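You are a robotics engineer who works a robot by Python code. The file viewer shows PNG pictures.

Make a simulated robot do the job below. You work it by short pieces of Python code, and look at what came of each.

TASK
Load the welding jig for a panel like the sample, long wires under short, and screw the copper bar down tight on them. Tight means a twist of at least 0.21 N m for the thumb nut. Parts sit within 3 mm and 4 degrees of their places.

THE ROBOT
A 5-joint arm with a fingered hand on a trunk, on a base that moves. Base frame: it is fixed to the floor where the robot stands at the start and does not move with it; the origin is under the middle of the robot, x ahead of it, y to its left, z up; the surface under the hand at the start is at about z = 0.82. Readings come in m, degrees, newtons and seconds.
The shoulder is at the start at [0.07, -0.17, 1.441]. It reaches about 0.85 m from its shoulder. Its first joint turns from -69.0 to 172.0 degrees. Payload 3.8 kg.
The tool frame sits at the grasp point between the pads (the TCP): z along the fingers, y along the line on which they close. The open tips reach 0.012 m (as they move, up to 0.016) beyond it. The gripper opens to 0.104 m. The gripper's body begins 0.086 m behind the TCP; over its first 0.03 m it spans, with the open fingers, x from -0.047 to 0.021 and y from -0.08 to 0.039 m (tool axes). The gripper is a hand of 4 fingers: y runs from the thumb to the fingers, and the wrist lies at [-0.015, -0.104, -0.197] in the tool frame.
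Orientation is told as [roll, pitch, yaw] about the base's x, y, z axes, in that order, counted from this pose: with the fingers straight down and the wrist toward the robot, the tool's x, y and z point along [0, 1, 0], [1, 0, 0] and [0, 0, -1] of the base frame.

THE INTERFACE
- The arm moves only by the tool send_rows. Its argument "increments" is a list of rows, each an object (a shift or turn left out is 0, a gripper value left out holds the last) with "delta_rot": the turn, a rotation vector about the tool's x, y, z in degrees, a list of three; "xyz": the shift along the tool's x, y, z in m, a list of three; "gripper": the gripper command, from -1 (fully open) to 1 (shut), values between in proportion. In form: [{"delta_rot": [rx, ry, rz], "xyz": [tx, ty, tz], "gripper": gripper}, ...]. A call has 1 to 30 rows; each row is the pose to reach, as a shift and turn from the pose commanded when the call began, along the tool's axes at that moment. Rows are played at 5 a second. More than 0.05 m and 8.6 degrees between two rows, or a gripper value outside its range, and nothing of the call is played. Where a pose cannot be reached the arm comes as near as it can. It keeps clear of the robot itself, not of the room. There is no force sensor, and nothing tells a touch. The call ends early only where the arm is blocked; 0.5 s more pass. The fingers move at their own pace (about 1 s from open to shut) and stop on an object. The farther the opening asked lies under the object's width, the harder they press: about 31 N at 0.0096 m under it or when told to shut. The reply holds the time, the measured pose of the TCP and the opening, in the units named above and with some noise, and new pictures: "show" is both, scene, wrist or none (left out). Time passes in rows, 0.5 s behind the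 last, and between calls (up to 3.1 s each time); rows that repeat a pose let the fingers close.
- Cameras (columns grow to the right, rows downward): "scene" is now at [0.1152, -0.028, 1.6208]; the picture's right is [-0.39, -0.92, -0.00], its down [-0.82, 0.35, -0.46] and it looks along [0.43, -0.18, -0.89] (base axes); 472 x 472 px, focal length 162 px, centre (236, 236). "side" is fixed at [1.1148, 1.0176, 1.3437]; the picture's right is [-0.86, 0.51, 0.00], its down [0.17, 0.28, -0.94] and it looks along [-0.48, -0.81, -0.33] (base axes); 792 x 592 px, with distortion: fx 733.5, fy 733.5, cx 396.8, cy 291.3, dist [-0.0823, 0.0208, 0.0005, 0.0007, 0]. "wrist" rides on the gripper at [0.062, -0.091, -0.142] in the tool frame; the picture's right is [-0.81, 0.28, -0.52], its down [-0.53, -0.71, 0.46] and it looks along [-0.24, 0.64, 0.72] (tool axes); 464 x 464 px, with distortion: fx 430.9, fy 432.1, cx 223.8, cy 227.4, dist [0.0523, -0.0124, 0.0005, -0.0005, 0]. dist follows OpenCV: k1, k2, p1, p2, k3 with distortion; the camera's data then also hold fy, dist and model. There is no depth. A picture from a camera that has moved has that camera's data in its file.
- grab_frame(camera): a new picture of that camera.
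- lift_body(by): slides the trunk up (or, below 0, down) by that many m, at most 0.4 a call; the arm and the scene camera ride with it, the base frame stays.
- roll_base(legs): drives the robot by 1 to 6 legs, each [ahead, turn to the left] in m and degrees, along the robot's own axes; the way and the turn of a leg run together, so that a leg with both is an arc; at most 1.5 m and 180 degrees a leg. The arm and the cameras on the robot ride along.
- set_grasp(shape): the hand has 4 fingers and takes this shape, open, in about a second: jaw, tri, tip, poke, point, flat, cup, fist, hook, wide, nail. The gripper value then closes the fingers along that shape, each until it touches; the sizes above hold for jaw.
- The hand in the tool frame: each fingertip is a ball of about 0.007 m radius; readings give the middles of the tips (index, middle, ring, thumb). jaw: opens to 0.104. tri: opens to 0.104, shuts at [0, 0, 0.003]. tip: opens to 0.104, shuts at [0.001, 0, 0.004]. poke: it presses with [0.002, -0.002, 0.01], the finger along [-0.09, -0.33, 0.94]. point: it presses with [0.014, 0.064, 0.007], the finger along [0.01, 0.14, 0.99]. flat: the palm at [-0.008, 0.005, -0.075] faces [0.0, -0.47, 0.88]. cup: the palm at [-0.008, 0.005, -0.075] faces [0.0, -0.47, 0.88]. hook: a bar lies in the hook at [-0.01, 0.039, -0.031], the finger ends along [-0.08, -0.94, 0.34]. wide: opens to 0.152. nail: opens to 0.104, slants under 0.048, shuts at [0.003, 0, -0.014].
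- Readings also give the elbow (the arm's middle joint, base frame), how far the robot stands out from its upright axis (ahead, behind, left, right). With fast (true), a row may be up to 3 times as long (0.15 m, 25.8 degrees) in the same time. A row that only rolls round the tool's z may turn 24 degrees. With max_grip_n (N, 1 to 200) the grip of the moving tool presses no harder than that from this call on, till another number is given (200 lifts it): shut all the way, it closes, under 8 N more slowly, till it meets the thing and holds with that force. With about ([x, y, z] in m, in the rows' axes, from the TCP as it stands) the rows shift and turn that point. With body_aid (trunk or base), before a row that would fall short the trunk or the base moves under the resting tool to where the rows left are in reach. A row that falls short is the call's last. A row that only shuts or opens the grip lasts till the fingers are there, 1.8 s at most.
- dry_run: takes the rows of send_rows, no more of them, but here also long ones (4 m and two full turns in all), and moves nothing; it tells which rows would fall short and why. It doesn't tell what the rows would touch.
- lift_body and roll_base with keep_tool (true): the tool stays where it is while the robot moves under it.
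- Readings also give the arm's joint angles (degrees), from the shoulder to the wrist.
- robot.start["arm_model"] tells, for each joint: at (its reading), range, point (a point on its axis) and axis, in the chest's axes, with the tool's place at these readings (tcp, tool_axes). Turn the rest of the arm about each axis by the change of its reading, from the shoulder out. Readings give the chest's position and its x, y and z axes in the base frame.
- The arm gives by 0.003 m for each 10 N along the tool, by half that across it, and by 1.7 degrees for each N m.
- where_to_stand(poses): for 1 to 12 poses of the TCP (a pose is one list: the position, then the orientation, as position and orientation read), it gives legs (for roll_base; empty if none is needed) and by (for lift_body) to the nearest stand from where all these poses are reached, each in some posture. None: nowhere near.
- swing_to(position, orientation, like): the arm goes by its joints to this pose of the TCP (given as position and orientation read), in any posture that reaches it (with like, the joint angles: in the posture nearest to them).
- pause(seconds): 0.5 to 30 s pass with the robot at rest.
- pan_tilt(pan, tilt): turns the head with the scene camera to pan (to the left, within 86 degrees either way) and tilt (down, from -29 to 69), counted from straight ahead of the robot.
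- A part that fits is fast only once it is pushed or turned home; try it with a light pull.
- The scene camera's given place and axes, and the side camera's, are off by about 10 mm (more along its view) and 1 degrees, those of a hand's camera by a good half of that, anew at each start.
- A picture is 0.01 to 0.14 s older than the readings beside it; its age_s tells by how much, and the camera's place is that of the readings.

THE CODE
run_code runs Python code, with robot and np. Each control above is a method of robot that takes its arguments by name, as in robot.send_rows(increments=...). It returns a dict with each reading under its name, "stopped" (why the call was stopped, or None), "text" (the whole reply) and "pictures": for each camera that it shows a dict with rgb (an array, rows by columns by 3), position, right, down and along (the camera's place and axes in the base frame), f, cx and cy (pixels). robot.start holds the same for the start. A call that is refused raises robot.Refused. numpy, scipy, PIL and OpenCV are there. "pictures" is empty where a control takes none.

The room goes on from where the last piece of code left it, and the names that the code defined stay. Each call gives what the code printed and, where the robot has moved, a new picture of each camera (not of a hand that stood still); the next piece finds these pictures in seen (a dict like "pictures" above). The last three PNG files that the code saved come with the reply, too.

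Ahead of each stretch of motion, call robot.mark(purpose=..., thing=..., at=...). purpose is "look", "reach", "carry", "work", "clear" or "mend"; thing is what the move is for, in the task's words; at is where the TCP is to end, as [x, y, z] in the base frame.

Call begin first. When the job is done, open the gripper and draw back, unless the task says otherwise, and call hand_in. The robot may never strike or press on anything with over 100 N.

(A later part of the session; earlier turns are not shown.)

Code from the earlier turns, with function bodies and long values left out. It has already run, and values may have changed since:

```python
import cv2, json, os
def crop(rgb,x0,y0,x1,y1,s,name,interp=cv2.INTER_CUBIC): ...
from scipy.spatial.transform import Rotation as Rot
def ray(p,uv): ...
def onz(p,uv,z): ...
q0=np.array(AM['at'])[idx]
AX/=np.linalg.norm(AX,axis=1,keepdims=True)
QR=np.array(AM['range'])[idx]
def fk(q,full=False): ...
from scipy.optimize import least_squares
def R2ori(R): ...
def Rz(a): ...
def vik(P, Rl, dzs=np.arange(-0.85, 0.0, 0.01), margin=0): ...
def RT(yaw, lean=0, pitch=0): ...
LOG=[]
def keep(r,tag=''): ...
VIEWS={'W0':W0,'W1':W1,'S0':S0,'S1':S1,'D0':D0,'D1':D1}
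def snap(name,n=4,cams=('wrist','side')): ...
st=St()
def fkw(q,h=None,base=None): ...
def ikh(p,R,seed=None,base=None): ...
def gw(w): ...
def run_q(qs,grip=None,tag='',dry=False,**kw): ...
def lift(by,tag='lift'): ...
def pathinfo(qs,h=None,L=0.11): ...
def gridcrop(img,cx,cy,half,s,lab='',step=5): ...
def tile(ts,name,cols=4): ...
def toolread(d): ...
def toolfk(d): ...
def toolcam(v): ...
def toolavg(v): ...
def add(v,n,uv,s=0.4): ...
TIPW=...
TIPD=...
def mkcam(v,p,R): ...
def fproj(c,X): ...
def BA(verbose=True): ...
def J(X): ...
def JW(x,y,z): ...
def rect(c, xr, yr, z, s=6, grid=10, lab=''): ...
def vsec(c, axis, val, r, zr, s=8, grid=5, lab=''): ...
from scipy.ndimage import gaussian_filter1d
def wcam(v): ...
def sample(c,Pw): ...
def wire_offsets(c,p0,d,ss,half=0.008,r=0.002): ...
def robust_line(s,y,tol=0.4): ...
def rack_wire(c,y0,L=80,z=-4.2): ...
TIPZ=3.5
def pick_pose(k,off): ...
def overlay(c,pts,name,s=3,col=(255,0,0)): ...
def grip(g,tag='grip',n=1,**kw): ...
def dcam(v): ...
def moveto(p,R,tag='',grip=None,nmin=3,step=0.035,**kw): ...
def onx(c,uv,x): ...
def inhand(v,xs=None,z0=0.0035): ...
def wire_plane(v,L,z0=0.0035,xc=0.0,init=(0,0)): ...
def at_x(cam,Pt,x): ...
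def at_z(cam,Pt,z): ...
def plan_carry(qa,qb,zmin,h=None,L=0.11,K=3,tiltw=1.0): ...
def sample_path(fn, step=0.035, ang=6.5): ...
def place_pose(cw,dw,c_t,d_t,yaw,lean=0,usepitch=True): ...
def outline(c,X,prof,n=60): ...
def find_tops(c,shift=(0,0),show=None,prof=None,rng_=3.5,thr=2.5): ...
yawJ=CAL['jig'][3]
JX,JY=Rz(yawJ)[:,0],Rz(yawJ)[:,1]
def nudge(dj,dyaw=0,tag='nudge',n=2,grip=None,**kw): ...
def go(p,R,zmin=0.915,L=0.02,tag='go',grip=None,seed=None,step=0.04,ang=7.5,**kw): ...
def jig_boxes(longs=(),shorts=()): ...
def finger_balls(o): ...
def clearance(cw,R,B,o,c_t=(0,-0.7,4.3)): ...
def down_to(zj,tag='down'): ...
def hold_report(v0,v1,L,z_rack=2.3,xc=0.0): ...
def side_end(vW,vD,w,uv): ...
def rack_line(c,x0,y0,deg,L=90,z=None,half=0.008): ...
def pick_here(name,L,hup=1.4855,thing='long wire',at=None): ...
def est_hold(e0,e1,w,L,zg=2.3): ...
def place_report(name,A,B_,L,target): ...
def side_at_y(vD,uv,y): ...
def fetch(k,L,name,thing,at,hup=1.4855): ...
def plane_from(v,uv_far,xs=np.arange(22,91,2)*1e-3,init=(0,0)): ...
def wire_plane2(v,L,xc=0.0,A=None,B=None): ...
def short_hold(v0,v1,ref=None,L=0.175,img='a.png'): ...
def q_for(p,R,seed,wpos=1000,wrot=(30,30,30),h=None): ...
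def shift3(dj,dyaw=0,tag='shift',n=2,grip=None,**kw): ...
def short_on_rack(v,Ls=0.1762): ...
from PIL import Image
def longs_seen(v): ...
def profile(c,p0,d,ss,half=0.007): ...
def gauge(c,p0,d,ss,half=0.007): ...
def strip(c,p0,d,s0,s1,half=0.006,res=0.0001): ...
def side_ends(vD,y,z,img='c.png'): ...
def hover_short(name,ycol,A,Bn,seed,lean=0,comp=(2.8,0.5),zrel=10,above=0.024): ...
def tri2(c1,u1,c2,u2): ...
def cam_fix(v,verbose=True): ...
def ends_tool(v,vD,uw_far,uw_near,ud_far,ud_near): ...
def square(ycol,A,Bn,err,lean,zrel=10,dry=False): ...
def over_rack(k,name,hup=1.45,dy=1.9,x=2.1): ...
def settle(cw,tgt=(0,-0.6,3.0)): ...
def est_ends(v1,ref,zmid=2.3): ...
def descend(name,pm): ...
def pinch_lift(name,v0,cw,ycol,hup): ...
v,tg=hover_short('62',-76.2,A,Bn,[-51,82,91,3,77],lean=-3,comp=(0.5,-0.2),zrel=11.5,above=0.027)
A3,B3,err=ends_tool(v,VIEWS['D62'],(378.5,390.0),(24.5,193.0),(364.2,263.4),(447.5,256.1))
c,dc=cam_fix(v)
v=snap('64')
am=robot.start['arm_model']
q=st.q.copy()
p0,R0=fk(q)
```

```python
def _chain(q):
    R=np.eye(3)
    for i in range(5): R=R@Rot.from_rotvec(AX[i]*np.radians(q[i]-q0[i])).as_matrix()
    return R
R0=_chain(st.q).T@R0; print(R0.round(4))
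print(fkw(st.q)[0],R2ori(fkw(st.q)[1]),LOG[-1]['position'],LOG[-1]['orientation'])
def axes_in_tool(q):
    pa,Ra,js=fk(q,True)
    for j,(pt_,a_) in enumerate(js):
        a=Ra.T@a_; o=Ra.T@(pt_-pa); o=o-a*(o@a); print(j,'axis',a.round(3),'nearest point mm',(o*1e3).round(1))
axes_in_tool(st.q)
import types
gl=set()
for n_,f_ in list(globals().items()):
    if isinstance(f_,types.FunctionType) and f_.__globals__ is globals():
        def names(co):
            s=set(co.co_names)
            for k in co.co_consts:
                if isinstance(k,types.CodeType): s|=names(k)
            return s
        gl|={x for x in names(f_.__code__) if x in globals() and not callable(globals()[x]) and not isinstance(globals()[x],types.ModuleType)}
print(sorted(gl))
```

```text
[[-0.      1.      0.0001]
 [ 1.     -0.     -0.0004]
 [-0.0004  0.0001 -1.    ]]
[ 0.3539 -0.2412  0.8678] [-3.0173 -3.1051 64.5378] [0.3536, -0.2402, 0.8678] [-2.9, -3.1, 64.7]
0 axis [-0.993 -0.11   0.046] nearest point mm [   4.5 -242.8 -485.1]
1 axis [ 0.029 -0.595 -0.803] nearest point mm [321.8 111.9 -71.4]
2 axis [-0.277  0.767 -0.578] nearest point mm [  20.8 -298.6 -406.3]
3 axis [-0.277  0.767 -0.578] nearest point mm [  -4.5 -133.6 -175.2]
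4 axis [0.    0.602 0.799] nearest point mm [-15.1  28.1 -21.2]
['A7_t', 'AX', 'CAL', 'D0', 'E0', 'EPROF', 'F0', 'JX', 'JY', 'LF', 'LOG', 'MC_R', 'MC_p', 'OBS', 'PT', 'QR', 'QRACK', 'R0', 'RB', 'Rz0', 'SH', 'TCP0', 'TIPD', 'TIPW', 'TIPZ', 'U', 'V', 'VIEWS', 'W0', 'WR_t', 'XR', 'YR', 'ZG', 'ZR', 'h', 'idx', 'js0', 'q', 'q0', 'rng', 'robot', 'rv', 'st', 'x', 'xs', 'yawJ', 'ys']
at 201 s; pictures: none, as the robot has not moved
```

```python
yaws=np.arange(-100,151,10)
def hyaw(xy,yaws=yaws,z=0.882):
    Rl=np.array([RT(y) for y in yaws]); dz,Q=vik(np.tile(xy,(len(yaws),1)),Rl,dzs=np.arange(-0.62,-0.15,0.01),margin=2); return z-dz,Q
print('   x    y  ',' '.join('%4d'%y for y in yaws))
for y_ in(-0.30,-0.35,-0.40,-0.45,-0.5):
    for x_ in(0.1,0.15,0.2,0.25,0.3,0.35,0.4,0.45):
        H,Q=hyaw((x_,y_)); print('%.2f %.2f'%(x_,y_),' '.join('%4d'%((k-1)*1000) if np.isfinite(k) else '   .' for k in H))
    print()
```

```text
x    y   -100  -90  -80  -70  -60  -50  -40  -30  -20  -10    0   10   20   30   40   50   60   70   80   90  100  110  120  130  140  150
0.10 -0.30    .    .    .    .    .    .    .    .    .    .    .  466    .    .    .    .    .    .    .    .    .    .    .    .    .    .
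0.15 -0.30    .    .    .    .    .    .    .    .    .    .  488  436    .    .    .    .    .    .    .    .    .    .    .    .    .    .
0.20 -0.30    .    .    .    .    .    .    .    .    .    .  432  396  381    .    .    .    .    .    .    .    .    .    .    .    .    .
0.25 -0.30    .    .    .    .    .    .    .    .    .  426  355  347  345  344  342    .    .    .    .    .    .    .    .    .    .    .
0.30 -0.30    .    .    .    .    .    .    .  303  376    .  285  300  308  312  313  312  310  307  305    .    .    .    .    .    .    .
0.35 -0.30    .    .    .    .    .    .  265  332  449  241  251  264  273  279  281  279  276  272  267  263  262  265    .    .    .    .
0.40 -0.30    .    .    .    .    .    .  248  340  485  241  233  235  239  242  241  237  231  222  213  205  200  201  210    .    .    .
0.45 -0.30    .    .    .    .    .    .  203  331  501  247  219  208  203  198  191  180  165  147  124   96   66   45    .    .    .    .

0.10 -0.35    .    .    .    .    .    .    .    .    .    .    .  479    .    .    .    .    .    .    .    .    .    .    .    .    .    .
0.15 -0.35    .    .    .    .    .    .    .    .    .    .  491  453  431    .    .    .    .    .    .    .    .    .    .    .    .    .
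0.20 -0.35    .    .    .    .    .    .    .    .    .    .  446  420  405  395    .    .    .    .    .    .    .    .    .    .    .    .
0.25 -0.35    .    .    .    .    .    .    .    .    .  417  390  381  375  369  364    .    .    .    .    .    .    .    .    .    .    .
0.30 -0.35    .    .    .    .  283  307    .  367  303  324  335  339  341  340  337  333  328    .    .    .    .    .    .    .    .    .
0.35 -0.35    .    .    .    .  268  310  356  426  271  280  292  301  305  306  304  300  295  289  285  282    .    .    .    .    .    .
0.40 -0.35    .    .    .    .  229  295  360  451  274  261  262  266  269  269  265  259  251  243  235  229  228  233    .    .    .    .
0.45 -0.35    .    .    .    .    .  258  347  458    .  252  239  233  229  224  216  205  191  175  159  145  137  141  161    .    .    .

0.10 -0.40  348    .    .    .    .    .    .    .    .    .    .  483    .    .    .    .    .    .    .    .    .    .    .    .    .    .
0.15 -0.40  363  339    .    .    .    .    .    .    .    .  490  461  440    .    .    .    .    .    .    .    .    .    .    .    .    .
0.20 -0.40  362  348  336  319    .    .    .    .    .  490  453  432  418  406    .    .    .    .    .    .    .    .    .    .    .    .
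0.25 -0.40  346  341  340  340  336    .    .    .  481  424  408  399  390  382  375    .    .    .    .    .    .    .    .    .    .    .
0.30 -0.40    .  318  329  341  354  369  390  465  350  359  362  362  359  354  348  341  335    .    .    .    .    .    .    .    .    .
0.35 -0.40    .    .  299  325  352  385  433  298  302  313  321  324  324  321  316  309  302  295  290    .    .    .    .    .    .    .
0.40 -0.40    .    .    .  290  335  382  448    .  286  283  286  288  287  283  277  268  258  249  241  236  236    .    .    .    .    .
0.45 -0.40    .    .    .  220  297  364  445    .  282  262  255  250  245  238  227  214  199  183  167  156  153  161    .    .    .    .

0.10 -0.45  411    .    .    .    .    .    .    .    .    .    .  479  456    .    .    .    .    .    .    .    .    .    .    .    .    .
0.15 -0.45  427  397    .    .    .    .    .    .    .    .  484  460  441    .    .    .    .    .    .    .    .    .    .    .    .    .
0.20 -0.45  428  409  391  363    .    .    .    .    .  477  453  435  420  408    .    .    .    .    .    .    .    .    .    .    .    .
0.25 -0.45  416  407  401  394    .    .    .    .  446  427  416  405  395  385  375    .    .    .    .    .    .    .    .    .    .    .
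0.30 -0.45  391  391  395  402  411  427  472  358  372  376  376  372  365  358  349  340  332    .    .    .    .    .    .    .    .    .
0.35 -0.45  350  360  375  393  417  452    .  318  325  333  336  336  332  325  317  307  298  289    .    .    .    .    .    .    .    .
0.40 -0.45    .  307  338  370  407  456    .    .  299  298  299  298  294  286  276  265  253  241  232  227    .    .    .    .    .    .
0.45 -0.45    .    .  272  328  381  444    .    .  283  270  264  258  250  239  225  209  191  172  155  143  141  151    .    .    .    .

0.10 -0.50  466  410    .    .    .    .    .    .    .    .  493  468  446    .    .    .    .    .    .    .    .    .    .    .    .    .
0.15 -0.50  480  448    .    .    .    .    .    .    .  499  472  451  433  416    .    .    .    .    .    .    .    .    .    .    .    .
0.20 -0.50  480  461  440    .    .    .    .    .  490  464  445  429  414  400    .    .    .    .    .    .    .    .    .    .    .    .
0.25 -0.50  469  459  451  445  435    .    .  447  434  424  413  402  390  378  366    .    .    .    .    .    .    .    .    .    .    .
0.30 -0.50  447  445  448  455  469    .  354  371  380  381  378  371  362  351  340  328  318    .    .    .    .    .    .    .    .    .
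0.35 -0.50  411  419  431  449  476    .    .  332  337  341  340  336  328  318  306  294  282  271    .    .    .    .    .    .    .    .
0.40 -0.50  355  376  401  430  468    .    .  312  306  305  303  297  289  278  264  249  233  218  207  200    .    .    .    .    .    .
0.45 -0.50  248  305  351  395  446    .    .    .  283  272  264  255  243  228  209  187  163  137  113   94   88    .    .    .    .    .
at 201 s; pictures: none, as the robot has not moved
```

```python
def marg(q): return float(np.minimum(q-QR[:,0],QR[:,1]-q).min())
for lat in(-0.37,-0.385,-0.40,-0.42):
    print('lateral',lat)
    for x_ in(0.18,0.22,0.26,0.30):
        H,Q=hyaw((x_,lat),np.array([-90]),z=0.87); print('  place x',x_,H.round(3),Q.round(0), round(marg(Q[0]),1) if np.isfinite(H[0]) else None)
    for x_ in(0.3,0.35,0.4,0.45):
        H,Q=hyaw((x_,lat-0.158),np.array([-83.8]),z=0.831); print('  pick x',x_,H.round(3),Q.round(0))
def stroke(xy,z=0.882,tol=2.5,yaws=np.arange(-40,111,5)):
    H,Q=hyaw(xy,yaws,z); ok=np.isfinite(H)&(np.abs(Q[:,4])<170); best=(0,)
    T={}
    for i in np.where(ok)[0]:
        R=RT(yaws[i]); p=np.array([xy[0],xy[1],z]); f=lambda q:np.r_[(fkw(q,H[i]+0.005,(0,0,0))[0]-p)*1000,Rot.from_matrix(R.T@fkw(q,H[i]+0.005,(0,0,0))[1]).as_rotvec()*np.array([30,30,100])]
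        qq=least_squares(f,Q[i],method='lm').x; T[i]=np.degrees(np.linalg.norm(Rot.from_matrix(R.T@fkw(qq,H[i]+0.005,(0,0,0))[1]).as_rotvec()[:2]))/5
    for hh in np.arange(np.nanmin(H),np.nanmax(H),0.001):
        g=np.array([ok[i] and abs(H[i]-hh)*1e3*T[i]<tol for i in range(len(yaws))]); run=0
        for i in range(len(yaws)):
            run=run+1 if g[i] and (run==0 or np.abs(Q[i]-Q[i-1]).max()<25) else (1 if g[i] else 0)
            if (run-1)*5>best[0]: best=((run-1)*5,round(hh,3),yaws[i-run+1],yaws[i])
    return best,round(float(np.median(list(T.values()))),2)
for lat in(-0.33,-0.37,-0.40):
    for x_ in(0.3,0.33,0.36,0.39): print(lat,x_,stroke((x_,lat)))
print(TIPW,TIPZ,TIPD)
```

```text
lateral -0.37
  place x 0.18 [nan] [[nan nan nan nan nan]] None
  place x 0.22 [1.288] [[ -34.   42.  140. -113.  112.]] 2.3
  place x 0.26 [nan] [[nan nan nan nan nan]] None
  place x 0.3 [nan] [[nan nan nan nan nan]] None
  pick x 0.3 [1.422] [[-16.  39.  81. -65.  95.]]
  pick x 0.35 [1.402] [[ -8.  37.  79. -69.  90.]]
  pick x 0.4 [1.368] [[  1.  37.  78. -75.  85.]]
  pick x 0.45 [1.315] [[ 10.  37.  78. -82.  79.]]
lateral -0.385
  place x 0.18 [1.314] [[ -46.   47.  137. -102.  122.]] 6.7
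  place x 0.22 [1.313] [[ -36.   43.  134. -106.  114.]] 8.9
  place x 0.26 [1.302] [[ -26.   40.  132. -111.  107.]] 4.1
  place x 0.3 [nan] [[nan nan nan nan nan]] None
  pick x 0.3 [1.435] [[-14.  38.  76. -61.  94.]]
  pick x 0.35 [1.414] [[ -6.  37.  73. -65.  89.]]
  pick x 0.4 [1.381] [[  2.  37.  72. -70.  84.]]
  pick x 0.45 [1.329] [[ 11.  37.  73. -78.  79.]]
lateral -0.4
  place x 0.18 [1.335] [[-47.  48. 132. -97. 122.]] 11.9
  place x 0.22 [1.336] [[ -37.   43.  129. -100.  114.]] 14.7
  place x 0.26 [1.327] [[ -28.   40.  126. -105.  108.]] 10.4
  place x 0.3 [1.307] [[ -19.   38.  125. -110.  101.]] 5.2
  pick x 0.3 [1.447] [[-12.  38.  69. -56.  92.]]
  pick x 0.35 [1.426] [[ -4.  37.  67. -61.  87.]]
  pick x 0.4 [1.392] [[  4.  37.  67. -66.  83.]]
  pick x 0.45 [1.341] [[ 12.  37.  67. -73.  78.]]
lateral -0.42
  place x 0.18 [1.361] [[-46.  47. 126. -90. 122.]] 18.5
  place x 0.22 [1.363] [[-37.  43. 122. -94. 114.]] 21.5
  place x 0.26 [1.356] [[-28.  41. 120. -97. 108.]] 17.6
  place x 0.3 [1.339] [[ -20.   39.  118. -102.  102.]] 13.1
  pick x 0.3 [nan] [[nan nan nan nan nan]]
  pick x 0.35 [1.439] [[ -0.  37.  59. -55.  85.]]
  pick x 0.4 [1.405] [[  7.  37.  59. -60.  81.]]
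  pick x 0.45 [1.354] [[ 15.  37.  60. -68.  76.]]
-0.33 0.3 ((55, np.float64(1.327), np.int64(0), np.int64(55)), 0.38)
-0.33 0.33 ((40, np.float64(1.309), np.int64(15), np.int64(55)), 0.47)
-0.33 0.36 ((35, np.float64(1.274), np.int64(65), np.int64(100)), 0.41)
-0.33 0.39 ((40, np.float64(1.241), np.int64(70), np.int64(110)), 0.35)
-0.37 0.3 ((60, np.float64(1.346), np.int64(-20), np.int64(40)), 0.4)
-0.37 0.33 ((40, np.float64(1.326), np.int64(0), np.int64(40)), 0.48)
-0.37 0.36 ((35, np.float64(1.306), np.int64(5), np.int64(40)), 0.46)
-0.37 0.39 ((40, np.float64(1.283), np.int64(0), np.int64(40)), 0.38)
-0.4 0.3 ((55, np.float64(1.357), np.int64(-25), np.int64(30)), 0.39)
-0.4 0.33 ((45, np.float64(1.336), np.int64(-10), np.int64(35)), 0.43)
-0.4 0.36 ((30, np.float64(1.316), np.int64(0), np.int64(30)), 0.52)
-0.4 0.39 ((55, np.float64(1.294), np.int64(-25), np.int64(30)), 0.37)
[((0.0057, 0.0575, 0.0029), (251.0, 200.9)), ((-0.0002, 0.0584, 0.0027), (261.0, 206.8)), ((0.002, 0.007, 0.001), (234.4, 284.5)), ((-0.0001, 0.0228, 0.0039), (243.5, 263.5))] 3.5 [('W0', (0, -0.0591, 0.0017), (374.8, 192.6)), ('W0', (0.0057, 0.0575, 0.0029), (331.6, 197.8)), ('W1', (0.0057, 0.0575, 0.0029), (417.7, 226.2)), ('W2', (-0.0002, 0.0584, 0.0027), (414.8, 203.4)), ('W3', (0.002, 0.007, 0.001), (396.3, 221.7)), ('W4', (-0.0001, 0.0228, 0.0039), (384.6, 209.9))]
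at 201 s; pictures: none, as the robot has not moved
```

```python
def base_now():
    r=LOG[-1]; ax_=np.array(r['chest axes'][0]); return np.array([r['chest position'][0],r['chest position'][1],np.degrees(np.arctan2(ax_[1],ax_[0]))])
def drive_end(b,legs):
    x_,y_,th=b[0],b[1],np.radians(b[2])
    for s,a in legs:
        a=np.radians(a); ch=s*np.sinc(a/2/np.pi); x_+=ch*np.cos(th+a/2); y_+=ch*np.sin(th+a/2); th+=a
    return np.array([x_,y_,np.degrees(th)])
b0=np.array([-0.2552,-0.2640,58.19]); tgt=np.r_[JW(-400,30,0)[:2],yawJ+90]
sol=least_squares(lambda u:(drive_end(b0,[(u[0],u[1]),(u[0],u[2])])-tgt)*[100,100,1],[0.2,-20,30]).x; print(sol,tgt)
vD=VIEWS['D64']; crop(vD['rgb'],315,345,405,465,9,'a.png',cv2.INTER_LANCZOS4)
im=[]
for nm in('W49','W56','W57','W62','W63'):
    vv=VIEWS[nm]; u_=fproj(wcam(vv),[[0.711,0.278,0.830]])[0]; im.append(gridcrop(vv['rgb'],*u_,15,8,nm))
for nm in('W43a','W47h','W47a','W51h','W55b'):
    vv=VIEWS[nm]; u_=fproj(wcam(vv),[[0.642,0.0257,0.831]])[0]; im.append(gridcrop(vv['rgb'],*u_,15,8,nm))
tile(im,'b.png',5)
```

```text
[  0.1958 -32.638   42.9817] [ 0.0189  0.0049 68.5337]
at 201 s; pictures: a.png, b.png
```

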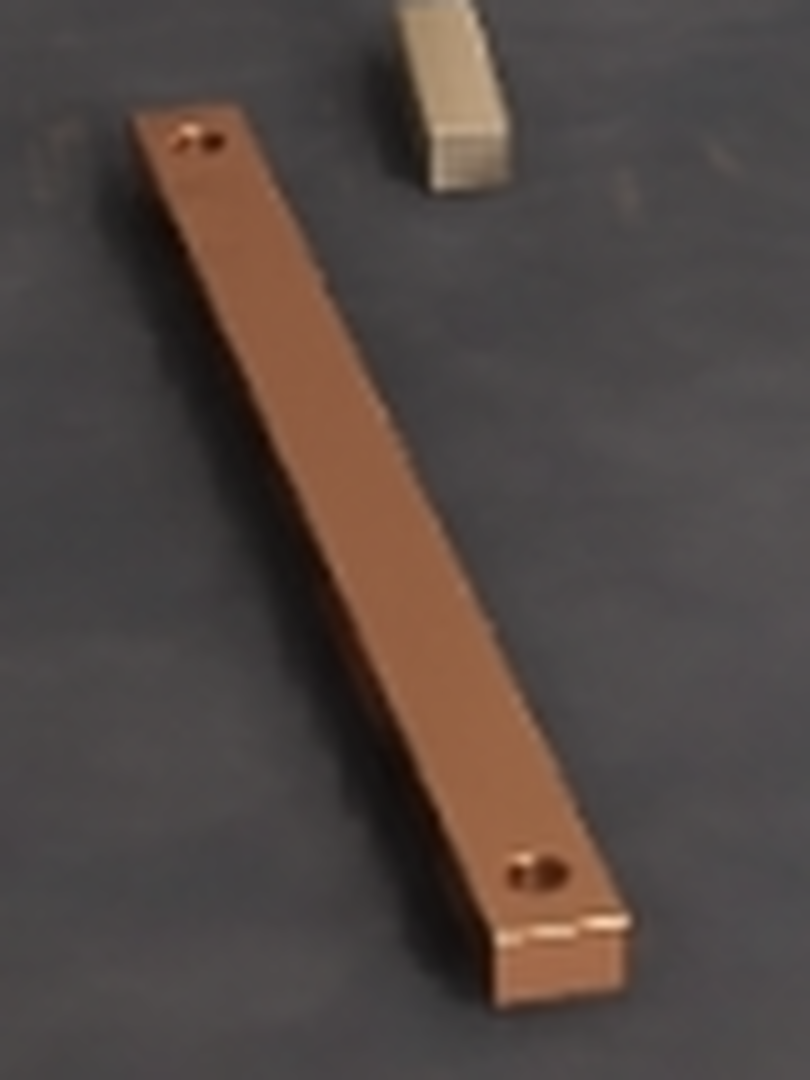

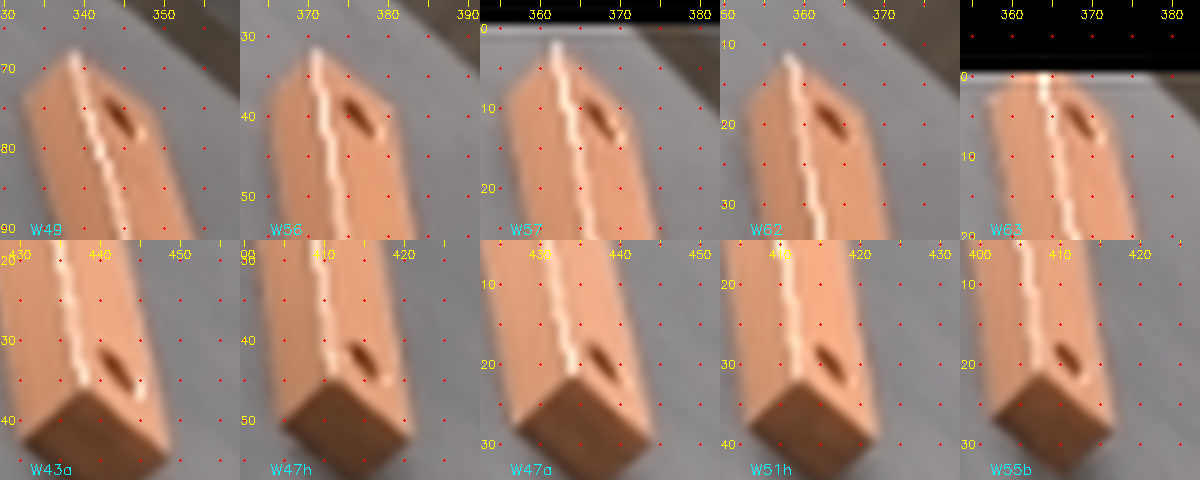

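```python
d=dcam(vD)
for top,bot in(((369.5,448.6),(369.6,456.3)),((384.5,446.7),(383.9,454.8))):
    Xb=onz(d,np.array(bot),0.820); Xb=np.ravel(Xb); r_=ray(d,np.array(top))[0]; t_=np.linalg.norm((Xb-d['position'])[:2])/np.linalg.norm(r_[:2]); print(Xb,d['position']+t_*r_)
lift(1.468-st.h,'rise')
BARC=np.array([0.6765,0.152,0.826])
robot.mark(purpose='reach',thing='copper bar',at=BARC.tolist())
def roll(legs,tag='roll'):
    r=robot.roll_base(legs=[[float(a),float(b)] for a,b in legs]); d_=keep(r,tag); st.base=base_now(); LOG[-1]['cmd']=(st.q.copy(),st.h,st.base.copy()); print('  base',st.base,'jig',J(np.r_[st.base[:2],0])[0,:2],round(st.base[2]-yawJ-90,2)); print('  ',r['text'].split('\n')[0][:300]); return r
r=roll([(sol[0],sol[1]),(sol[0],sol[2])])
```

```text
[0.7243 0.2934 0.82  ] [0.7244 0.2934 0.8315]
[0.7065 0.2993 0.82  ] [0.7059 0.2997 0.8321]
rise | t 203.2 stopped None pos [0.354, -0.24, 0.9966] ori [-2.8, -3.2, 64.5] w 0.0105 q [-50.1, 80.7, 0.0, 92.4, 0.0, -0.5, 74.1] base [-0.2537, -0.2623, 58.1] chest [-0.2545, -0.2636, 1.4672]
     meas-cmd mm [ 0.1  1.2 -1.3] deg [ 0.18  0.16 -0.03] dq [0.01 0.12 0.01 0.18 0.17] dh -0.0008 travel [-0.919, 0.021]
roll | t 207.6 stopped None pos [0.6152, 0.1319, 0.9984] ori [-2.8, -3.1, 74.3] w 0.0105 q [-50.1, 80.7, 0.0, 92.2, 0.0, -0.4, 74.1] base [0.0166, 0.0032, 67.8] chest [0.0196, 0.0057, 1.4677]
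  base [ 0.0196  0.0057 67.9443] jig [-399.6891   31.014 ] -0.59
   time: 207.6
at 208 s; pictures: scene, wrist, side
```

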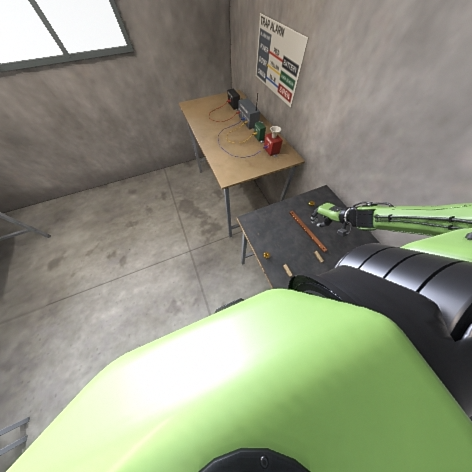

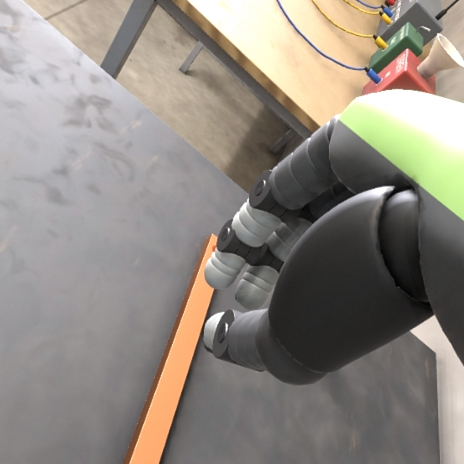

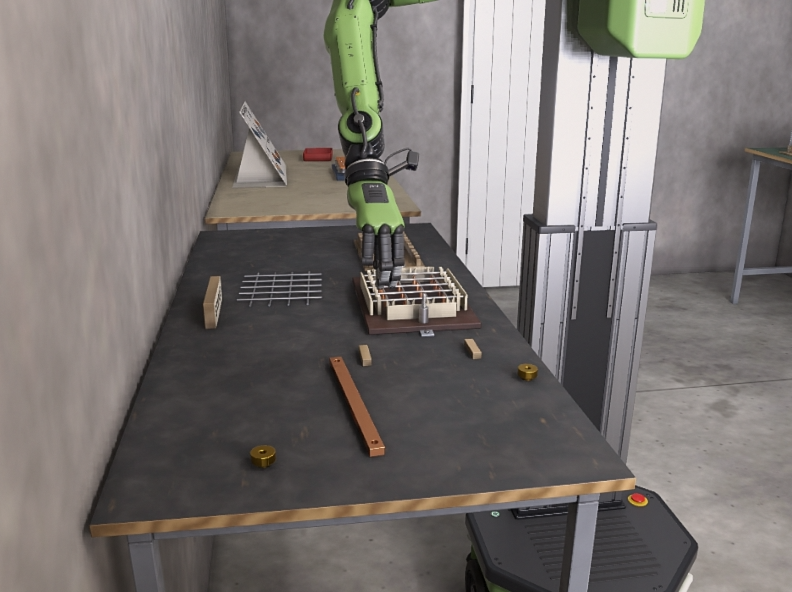

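```python
v=snap('65'); vD=VIEWS['D65']; d=dcam(vD)
HL=np.ravel(onz(d,np.array([374.2,441.5]),0.832)); HR=np.ravel(onz(d,np.array([336.7,359.9]),0.832)); print(HL,HR,np.linalg.norm(HL-HR),np.degrees(np.arctan2(*(HL-HR)[1::-1])))
for nm,uL,uR in(('W49',(344.8,76.2),None),('W56',(376.8,40.4),None),('W57',(368,11.8),None),('W62',(363.9,19.9),None),('W43a',None,(442.6,34)),('W47h',None,(415.4,42.8)),('W47a',None,(438.2,20))):
    X,e=tri2(wcam(VIEWS[nm]),uL or uR,d,(374.2,441.5) if uL else (336.7,359.9)); print(nm,X,e)
def bar_pts(C,ang,Rb=None):
    Rb=Rz(ang) if Rb is None else Rb; P_=[]
    for s in np.linspace(-0.1425,0.1425,20):
        for w_ in(-0.01,0.01): P_.append((s,w_,0.006))
    for sg in(-1,1):
        for t in np.linspace(0,2*np.pi,10,endpoint=False): P_.append((sg*0.1306+0.005*np.cos(t),0.005*np.sin(t),0.006))
    return C+np.array(P_)@Rb.T
Cb=(HL+HR)/2-np.array([0,0,0.006]); ab=np.degrees(np.arctan2(*(HL-HR)[1::-1])); print(Cb,ab)
overlay(wcam(v),bar_pts(Cb,ab),'a.png',s=2.5)
```

```text
[0.7112 0.2818 0.832 ] [0.6426 0.0286 0.832 ] 0.26237094634186037 74.8469810106213
W49 [0.7104 0.2794 0.8307] [0.47, 0.47]
W56 [0.7102 0.2794 0.8305] [0.29, 0.29]
W57 [0.7099 0.2784 0.83  ] [0.48, 0.48]
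W62 [0.7096 0.2781 0.8297] [0.36, 0.36]
W43a [0.6415 0.025  0.8306] [0.6, 0.6]
W47h [0.6416 0.0256 0.8308] [0.43, 0.43]
W47a [0.6416 0.0261 0.8309] [0.17, 0.17]
[0.6769 0.1552 0.826 ] 74.8469810106213
at 208 s; pictures: a.png
```

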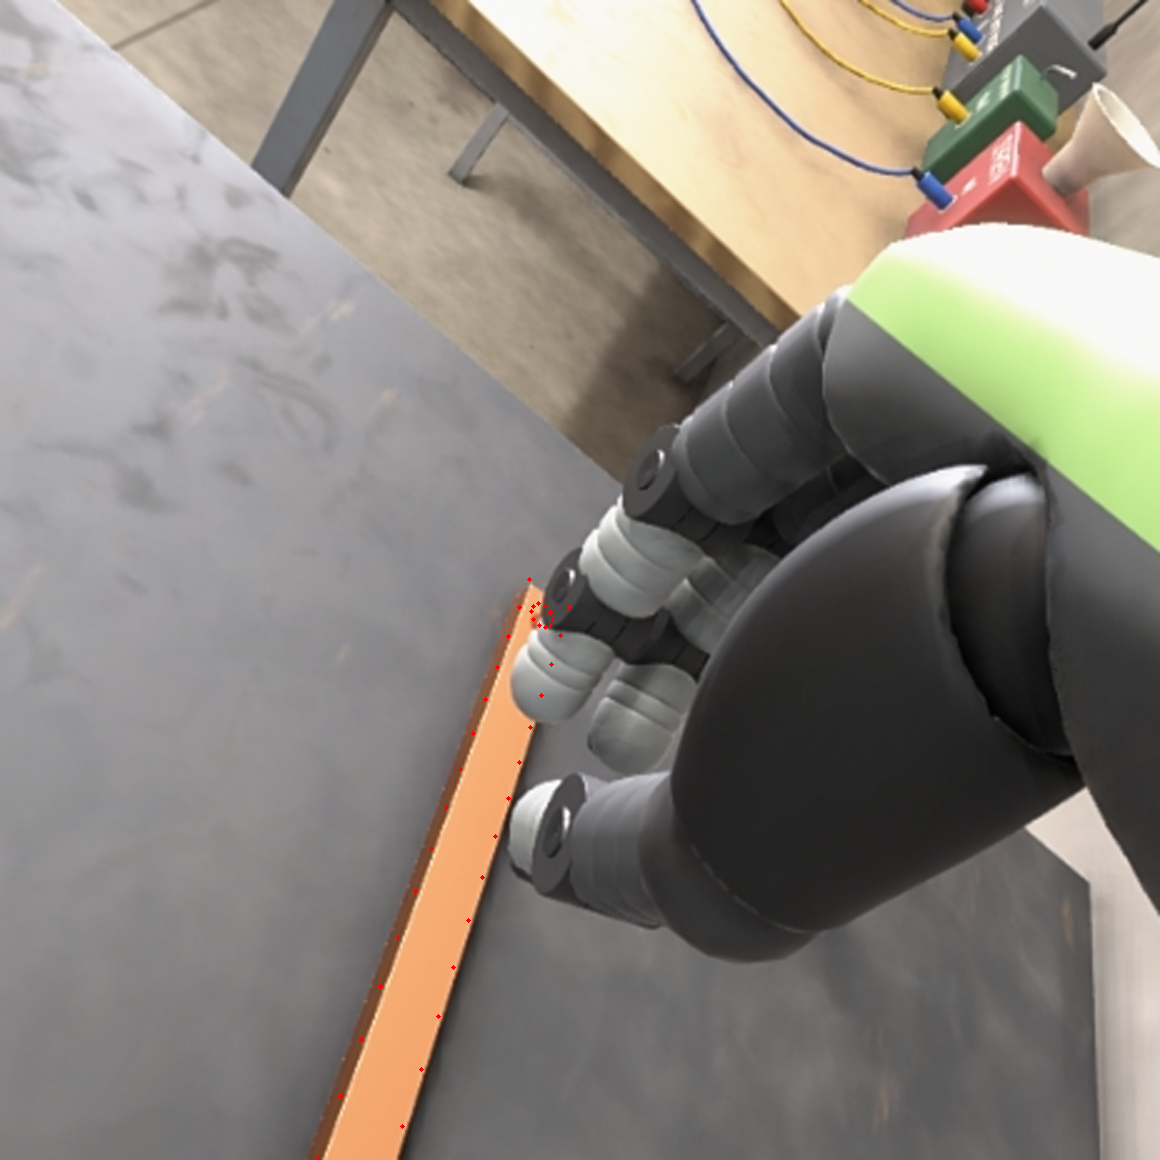

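```python
Cb=np.array([0.6759,0.1525,0.8252]); ab=74.85; dirb=Rz(ab)[:,0]
pg=Cb-0.008*dirb; pg[2]=0.8310; Rg=RT(ab-90)
robot.mark(purpose='reach',thing='copper bar',at=pg.tolist())
qb,hb=ikh(pg,Rg,np.array([-2,37,67,-63,86.])); qs=sample_path(plan_carry(st.q,qb,0.90,L=0.02),0.04,7.5); print(len(qs),qb,hb); print(pathinfo(qs,L=0.02).round(3))
print(run_q(qs,dry=True))
```

```text
17 [ -0.719   36.8165  68.213  -63.4964  84.916 ] 1.4095505768385272
[[  0.519   0.35    0.994   0.993   0.995  -2.375  -3.373  71.276]
 [  0.517   0.347   0.99    0.989   0.99   -1.609  -3.701  67.513]
 [  0.516   0.345   0.985   0.985   0.985  -0.86   -4.143  63.019]
 [  0.518   0.343   0.979   0.979   0.979  -0.277  -4.752  57.86 ]
 [  0.522   0.341   0.972   0.972   0.972   0.07   -5.51   52.137]
 [  0.529   0.34    0.963   0.963   0.963   0.223  -6.29   45.954]
 [  0.536   0.34    0.952   0.952   0.952   0.271  -6.87   39.412]
 [  0.542   0.34    0.939   0.939   0.939   0.285  -7.003  32.64 ]
 [  0.544   0.343   0.925   0.925   0.925   0.273  -6.512  25.816]
 [  0.543   0.348   0.912   0.912   0.912   0.189  -5.428  19.141]
 [  0.541   0.358   0.904   0.904   0.904   0.001  -4.13   12.726]
 [  0.543   0.369   0.905   0.904   0.905  -0.189  -3.295   6.584]
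 [  0.552   0.38    0.911   0.911   0.911  -0.158  -3.226   0.833]
 [  0.563   0.386   0.915   0.915   0.915   0.097  -3.244  -4.357]
 [  0.571   0.387   0.911   0.911   0.911   0.289  -2.598  -8.836]
 [  0.573   0.387   0.9     0.901   0.9     0.23   -1.344 -12.425]
 [  0.571   0.387   0.889   0.889   0.889  -0.      0.    -15.15 ]]
every row is in reach
at 208 s; pictures: scene, wrist, side
```

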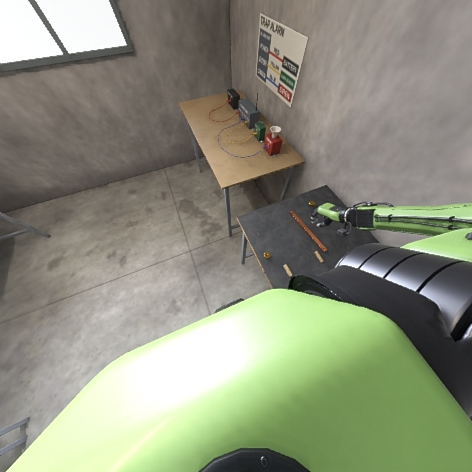

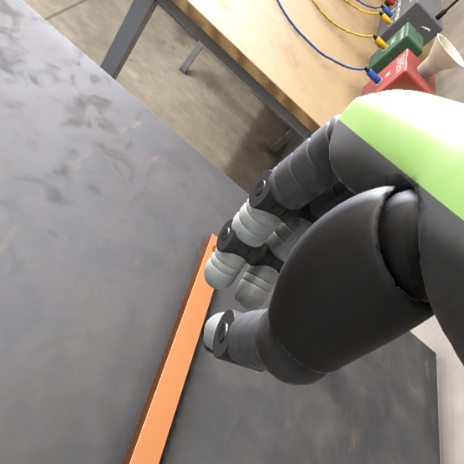

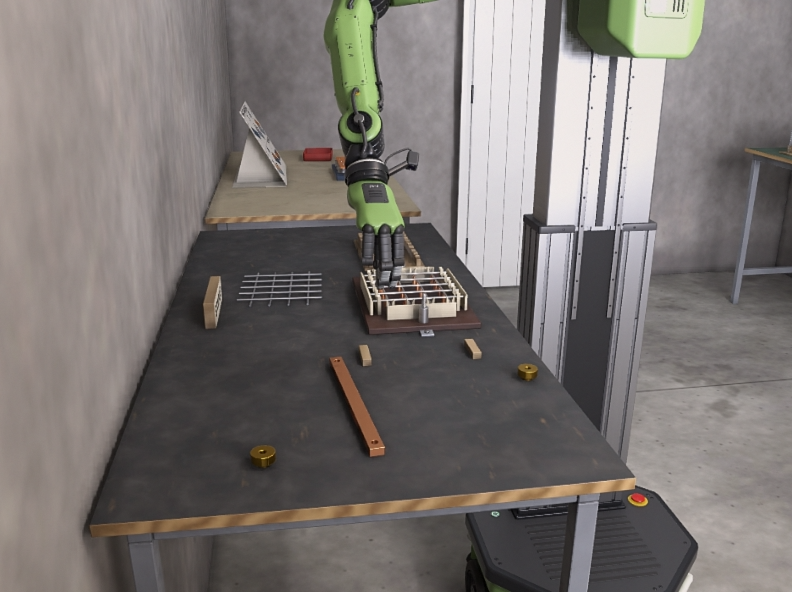

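```python
r=run_q(qs,grip=gw(0.038),tag='over bar',max_grip_n=200); print(r['fingertips'])
v=snap('66'); print(toolavg(v)[0],R2ori(toolavg(v)[1]))
overlay(wcam(v),bar_pts(Cb,ab),'a.png',s=2.5)
```

```text
over bar | t 211.9 stopped None pos [0.6731, 0.1452, 0.8903] ori [-0.1, 0.0, -15.0] w 0.037 q [-0.7, 36.9, 0.0, 68.5, 0.0, -63.7, 84.8] base [0.0166, 0.0032, 67.8] chest [0.0183, 0.0052, 1.4681]
     meas-cmd mm [-0.7  0.4  0.9] deg [-0.1   0.03  0.15] dq [ 0.02  0.08  0.29 -0.2  -0.12] dh 0.0001 travel [-0.92, 0.02]
[[0.0093, 0.0259, 0.0037], [-0.008, 0.0261, 0.0041], [-0.0249, -0.0064, -0.0566], [-0.0004, -0.0271, 0.0036]]
[0.6728 0.1448 0.8905] [ -0.0228  -0.0365 -15.0108]
at 212 s; pictures: scene, wrist, side, a.png
```

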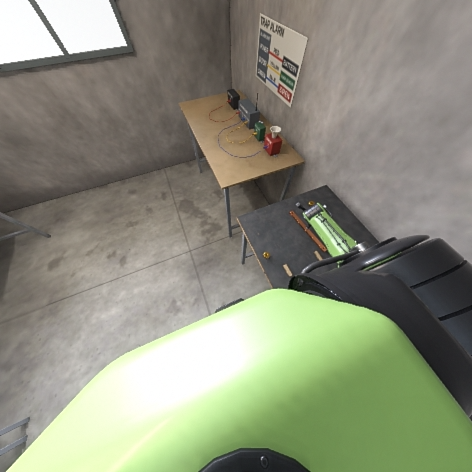

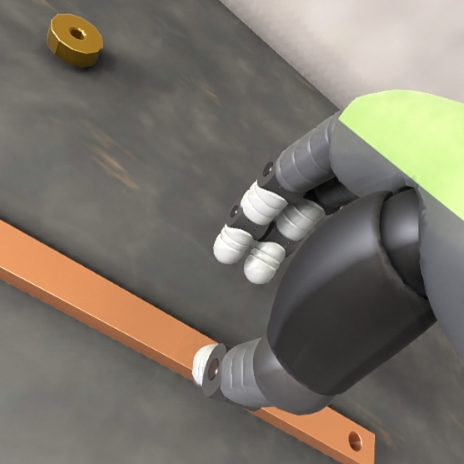

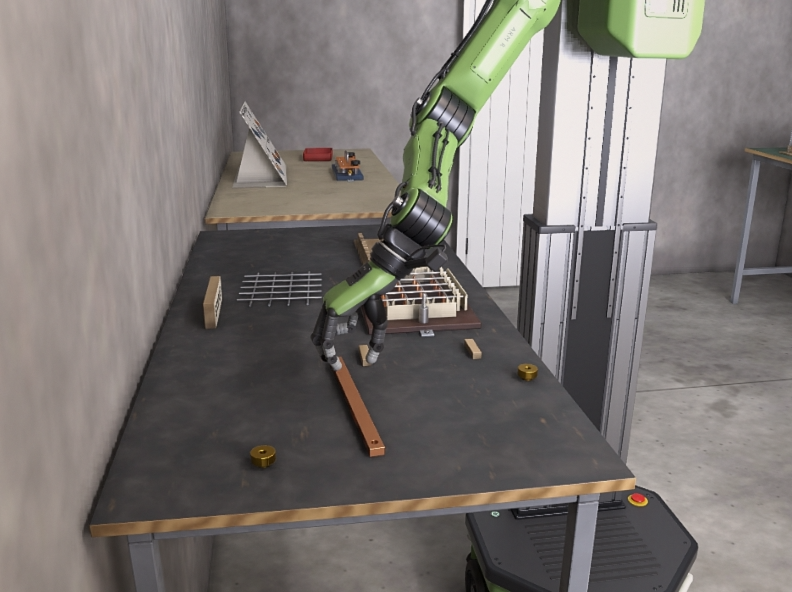

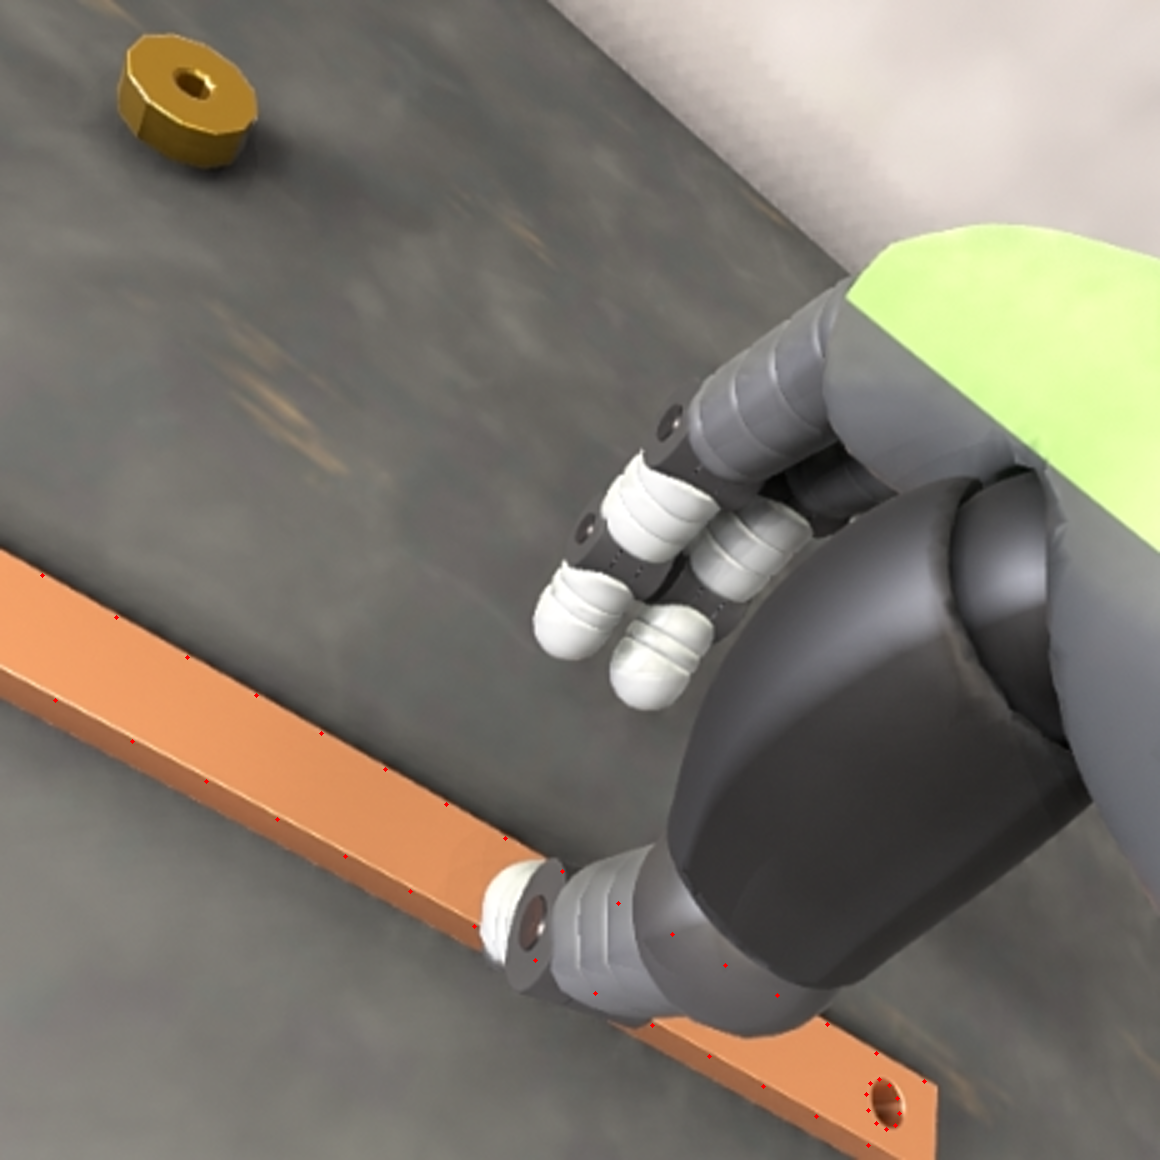

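```python
from scipy.ndimage import map_coordinates
def orange(rgb): 
    f=rgb.astype(float); return f[...,0]-f[...,2]
def edge_meas(c,P_,T_,img,sign,half=5,thr=4):
    """for 3D points P_ with tangents T_, the image point of the strongest edge along the normal (sign: vector towards the inside)"""
    out=[]; H_,W_=img.shape
    for P1,T1,S1 in zip(P_,T_,sign):
        u0,u1,u2=fproj(c,[P1,P1+T1*1e-3,P1+S1*1e-3]); t=(u1-u0)/np.linalg.norm(u1-u0); n=np.array([t[1],-t[0]]); n*=np.sign(n@(u2-u0))
        a=np.arange(-half,half+.01,0.1); pts=u0+a[None,:,None]*n+np.array([-1,0,1.])[:,None,None]*t
        if pts.min()<0.5 or pts[...,0].max()>W_-1.5 or pts[...,1].max()>H_-1.5: continue
        g=map_coordinates(img,[pts[...,1],pts[...,0]],order=1).mean(0); dg=gaussian_filter1d(g,6,order=1,mode='nearest')*10; k=dg.argmax()
        if dg[k]>thr and 3<k<len(a)-4: out.append((P1,u0+a[k]*n,n,dg[k]))
    return out
BAR=dict(L=0.291,W=0.020,T=0.012,hx=0.1306,hr=0.005)
def bar_obs(c,C,Rb,half=5,thr=12,ss=None):
    img=orange(c['rgb']); cl=Rb.T@(c['position']-C); obs=[]; ss=np.linspace(-0.14,0.14,57) if ss is None else ss
    corners=[(sy,sz) for sy in(-1,1) for sz in(-1,1)]
    ang=[np.arctan2(*( (np.array([sy*BAR['W']/2,sz*BAR['T']/2])-cl[1:])@np.array([[-cl[2],-cl[1]],[cl[1],-cl[2]]]) )) for sy,sz in corners]
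    for sy,sz in(corners[int(np.argmin(ang))],corners[int(np.argmax(ang))]):
        Pl=np.array([[s,sy*BAR['W']/2,sz*BAR['T']/2] for s in ss]); ins=np.tile(Rb@np.array([0,-sy*BAR['W'],-sz*BAR['T']])/0.0233,(len(ss),1))
        for P1,u,n,g in edge_meas(c,C+Pl@Rb.T,np.tile(Rb[:,0],(len(ss),1)),ins,img,half,thr): obs.append((c,((Rb.T@(P1-C))[0],sy,sz),u,n,g))
    return obs
def bar_res(obs,C,Rb,W_=None,T_=None):
    W_=W_ or BAR['W']; T_=T_ or BAR['T']; r=[]
    for c,(s,sy,sz),u,n,g in obs: r.append((fproj(c,[C+Rb@np.array([s,sy*W_/2,sz*T_/2])])[0]-u)@n)
    return np.array(r)
c=wcam(v); d=dcam(VIEWS['D66'])
ob=bar_obs(c,Cb,Rz(ab)); od=bar_obs(d,Cb,Rz(ab),half=3,thr=6)
for o_ in(ob,od):
    rr=bar_res(o_,Cb,Rz(ab))
    for key in set(k[1][1:] for k in o_): print(key,[(round(k[1][0]*1e3),round(float(x),1)) for k,x in zip(o_,rr) if k[1][1:]==key][::3])
tile([gridcrop(v['rgb'],360,441,22,16,'hole'),gridcrop(v['rgb'],76,40,35,10,'nut')[:704,:704] if False else cv2.resize(gridcrop(v['rgb'],76,40,35,10,'nut'),(704,704))],'a.png',2)
```

```text
Traceback (most recent call last):
  File "code131", line 28, in <module>
    ob=bar_obs(c,Cb,Rz(ab)); od=bar_obs(d,Cb,Rz(ab),half=3,thr=6)
  File "code131", line 21, in bar_obs
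    for P1,u,n,g in edge_meas(c,C+Pl@Rb.T,np.tile(Rb[:,0],(len(ss),1)),ins,img,half,thr): obs.append((c,((Rb.T@(P1-C))[0],sy,sz),u,n,g))
                    ~~~~~~~~~^^^^^^^^^^^^^^^^^^^^^^^^^^^^^^^^^^^^^^^^^^^^^^^^^^^^^^^^^^^
  File "code131", line 8, in edge_meas
    u0,u1,u2=fproj(c,[P1,P1+T1*1e-3,P1+S1*1e-3]); t=(u1-u0)/np.linalg.norm(u1-u0); n=np.array([t[1],-t[0]]); n*=np.sign(n@(u2-u0))
                                    ~~^~~~~~~~
ValueError: operands could not be broadcast together with shapes (3,) (464,)
at 212 s; pictures: none, as the robot has not moved
```

```python
_em=edge_meas
def edge_meas(c,P_,T_,sign,img,half=5,thr=4): return _em(c,P_,T_,img,sign,half,thr)
ob=bar_obs(c,Cb,Rz(ab)); od=bar_obs(d,Cb,Rz(ab),half=3,thr=6)
for o_ in(ob,od):
    rr=bar_res(o_,Cb,Rz(ab))
    for key in set(k[1][1:] for k in o_): print(key,[(round(k[1][0]*1e3),round(float(x),1)) for k,x in zip(o_,rr) if k[1][1:]==key][::3])
tile([gridcrop(v['rgb'],360,441,22,16,'hole'),cv2.resize(gridcrop(v['rgb'],76,40,35,10,'nut'),(704,704))],'a.png',2)
```

```text
(-1, 1) [(-140, 1.2), (-125, 1.2), (-110, 1.2), (-20, 1.3), (-5, 1.2), (10, 1.2), (25, 1.2), (40, 1.2), (55, 1.2), (70, 1.1), (85, 1.2)]
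(1, -1) [(-125, -1.6), (-110, -1.4), (-95, -1.5), (-80, -1.4), (-25, -1.4), (-10, -1.5), (5, -1.6), (20, -1.6), (35, -1.4), (50, -1.6), (65, -1.6)]
(1, 1) [(-140, -0.2), (-125, -0.1), (-110, -0.2), (-95, -0.2), (-80, -0.2), (-65, -0.3), (-50, -0.2), (-35, -0.3), (-20, -0.1), (-5, -0.1), (10, -0.3), (25, -0.2), (40, -0.1), (55, -0.1), (70, -0.2), (85, -0.2), (100, 0.0), (115, -0.2), (130, -0.1)]
(-1, -1) [(-110, -2.0), (-95, -1.9), (-80, -1.9), (-65, -2.0), (-50, -1.9), (-35, -2.0), (-20, -2.0), (-5, -2.0), (10, -2.0), (25, -2.0), (40, -1.6), (55, -2.0), (70, -2.1), (85, -2.1), (100, -2.2), (115, -2.1), (130, -2.1)]
at 212 s; pictures: a.png
```

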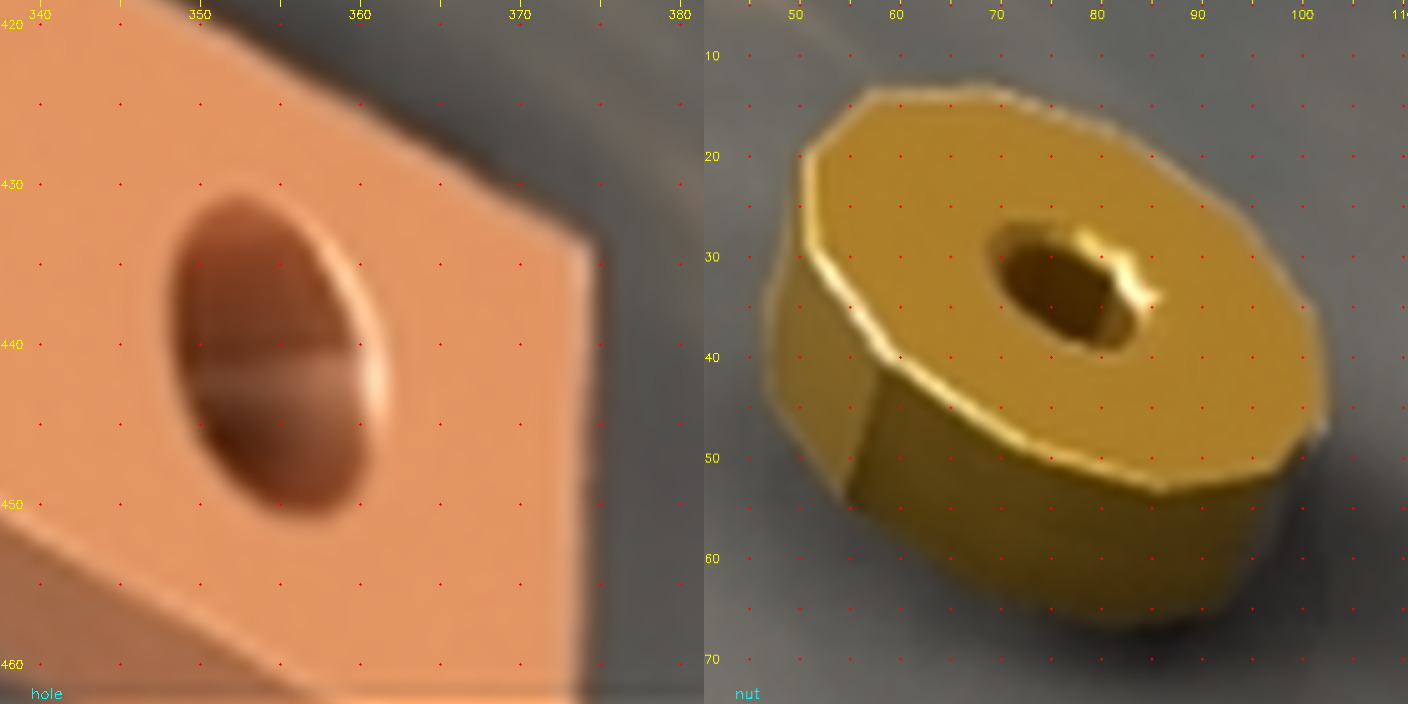

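```python
pT,Rm=toolavg(v)
for z_ in(0.831,0.832):
    Hh=np.array([np.ravel(onz(c,np.array(u_,float),z_)) for u_ in[(352.5,430.5),(348.0,437.5),(351,447.3),(357,451),(361.8,442.5),(358.8,434.2)]])
    f=least_squares(lambda x:np.linalg.norm(Hh[:,:2]-x[:2],axis=1)-x[2],[0.642,0.026,0.005]); print(z_,f.x,np.round(f.fun*1e3,2),'tool',Rm.T@(np.r_[f.x[:2],z_]-pT)*1e3)
    print('   end corner',Rm.T@(np.ravel(onz(c,np.array([374.6,433.5]),z_))-pT)*1e3)
NV=np.array([(57,13.3),(69,13),(82,17.3),(94,25.5),(101.5,35.5),(102.3,47),(97,51),(86,53),(72,48.5),(59,40),(51,29),(50.5,19.5)])
tile([gridcrop(VIEWS['D66']['rgb'],263,456,18,16,'far nut'),gridcrop(VIEWS['D66']['rgb'],527,372,18,16,'near nut')],'a.png',2)
for z_ in(0.835,0.837):
    Pn=np.array([np.ravel(onz(c,u_,z_)) for u_ in NV]); m=Pn.mean(0); print(z_,m,np.round(np.linalg.norm(Pn-m,axis=1)*1e3,1),np.round(np.degrees(np.arctan2(*(Pn-m)[:,1::-1].T))%30,0),'side px',fproj(d,[m]))
    X=Pn[9]; zz=np.linspace(0,0.016,161); k=np.linalg.norm(fproj(c,X-zz[:,None]*[0,0,1])-[54.5,54],axis=1).argmin(); print('   disc',zz[k], 'hole',[round(np.linalg.norm(np.ravel(onz(c,np.array(u_,float),z_))-m)*1e3,1) for u_ in((69,28.5),(85.5,35),(82,39),(75,26.5))])
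```

```text
0.831 [0.6423 0.0244 0.0052] [-0.05  0.03  0.03 -0.06  0.04  0.01] tool [-124.1738    1.7089   59.5811]
   end corner [-138.7573   11.7107   59.5933]
0.832 [0.6421 0.0254 0.0052] [-0.05  0.03  0.03 -0.06  0.04  0.01] tool [-123.24      1.24     58.5805]
   end corner [-137.7504   11.1917   58.5926]
0.835 [0.8526 0.2371 0.835 ] [16.5 16.3 16.4 16.6 16.6 16.6 16.1 16.4 16.1 16.3 16.4 16.3] [ 2.  2.  3.  3.  3. 26.  3.  2.  2.  2.  2.  2.] side px [[259.0305 451.7721]]
   disc 0.0115 hole [np.float64(5.1), np.float64(5.2), np.float64(5.1), np.float64(5.1)]
0.837 [0.8501 0.237  0.837 ] [16.3 16.1 16.3 16.4 16.4 16.4 15.9 16.2 15.9 16.2 16.2 16.1] [ 2.  2.  3.  3.  3. 26.  3.  2.  2.  2.  2.  2.] side px [[260.8441 449.8439]]
   disc 0.0114 hole [np.float64(5.1), np.float64(5.1), np.float64(5.1), np.float64(5.1)]
at 212 s; pictures: a.png
```

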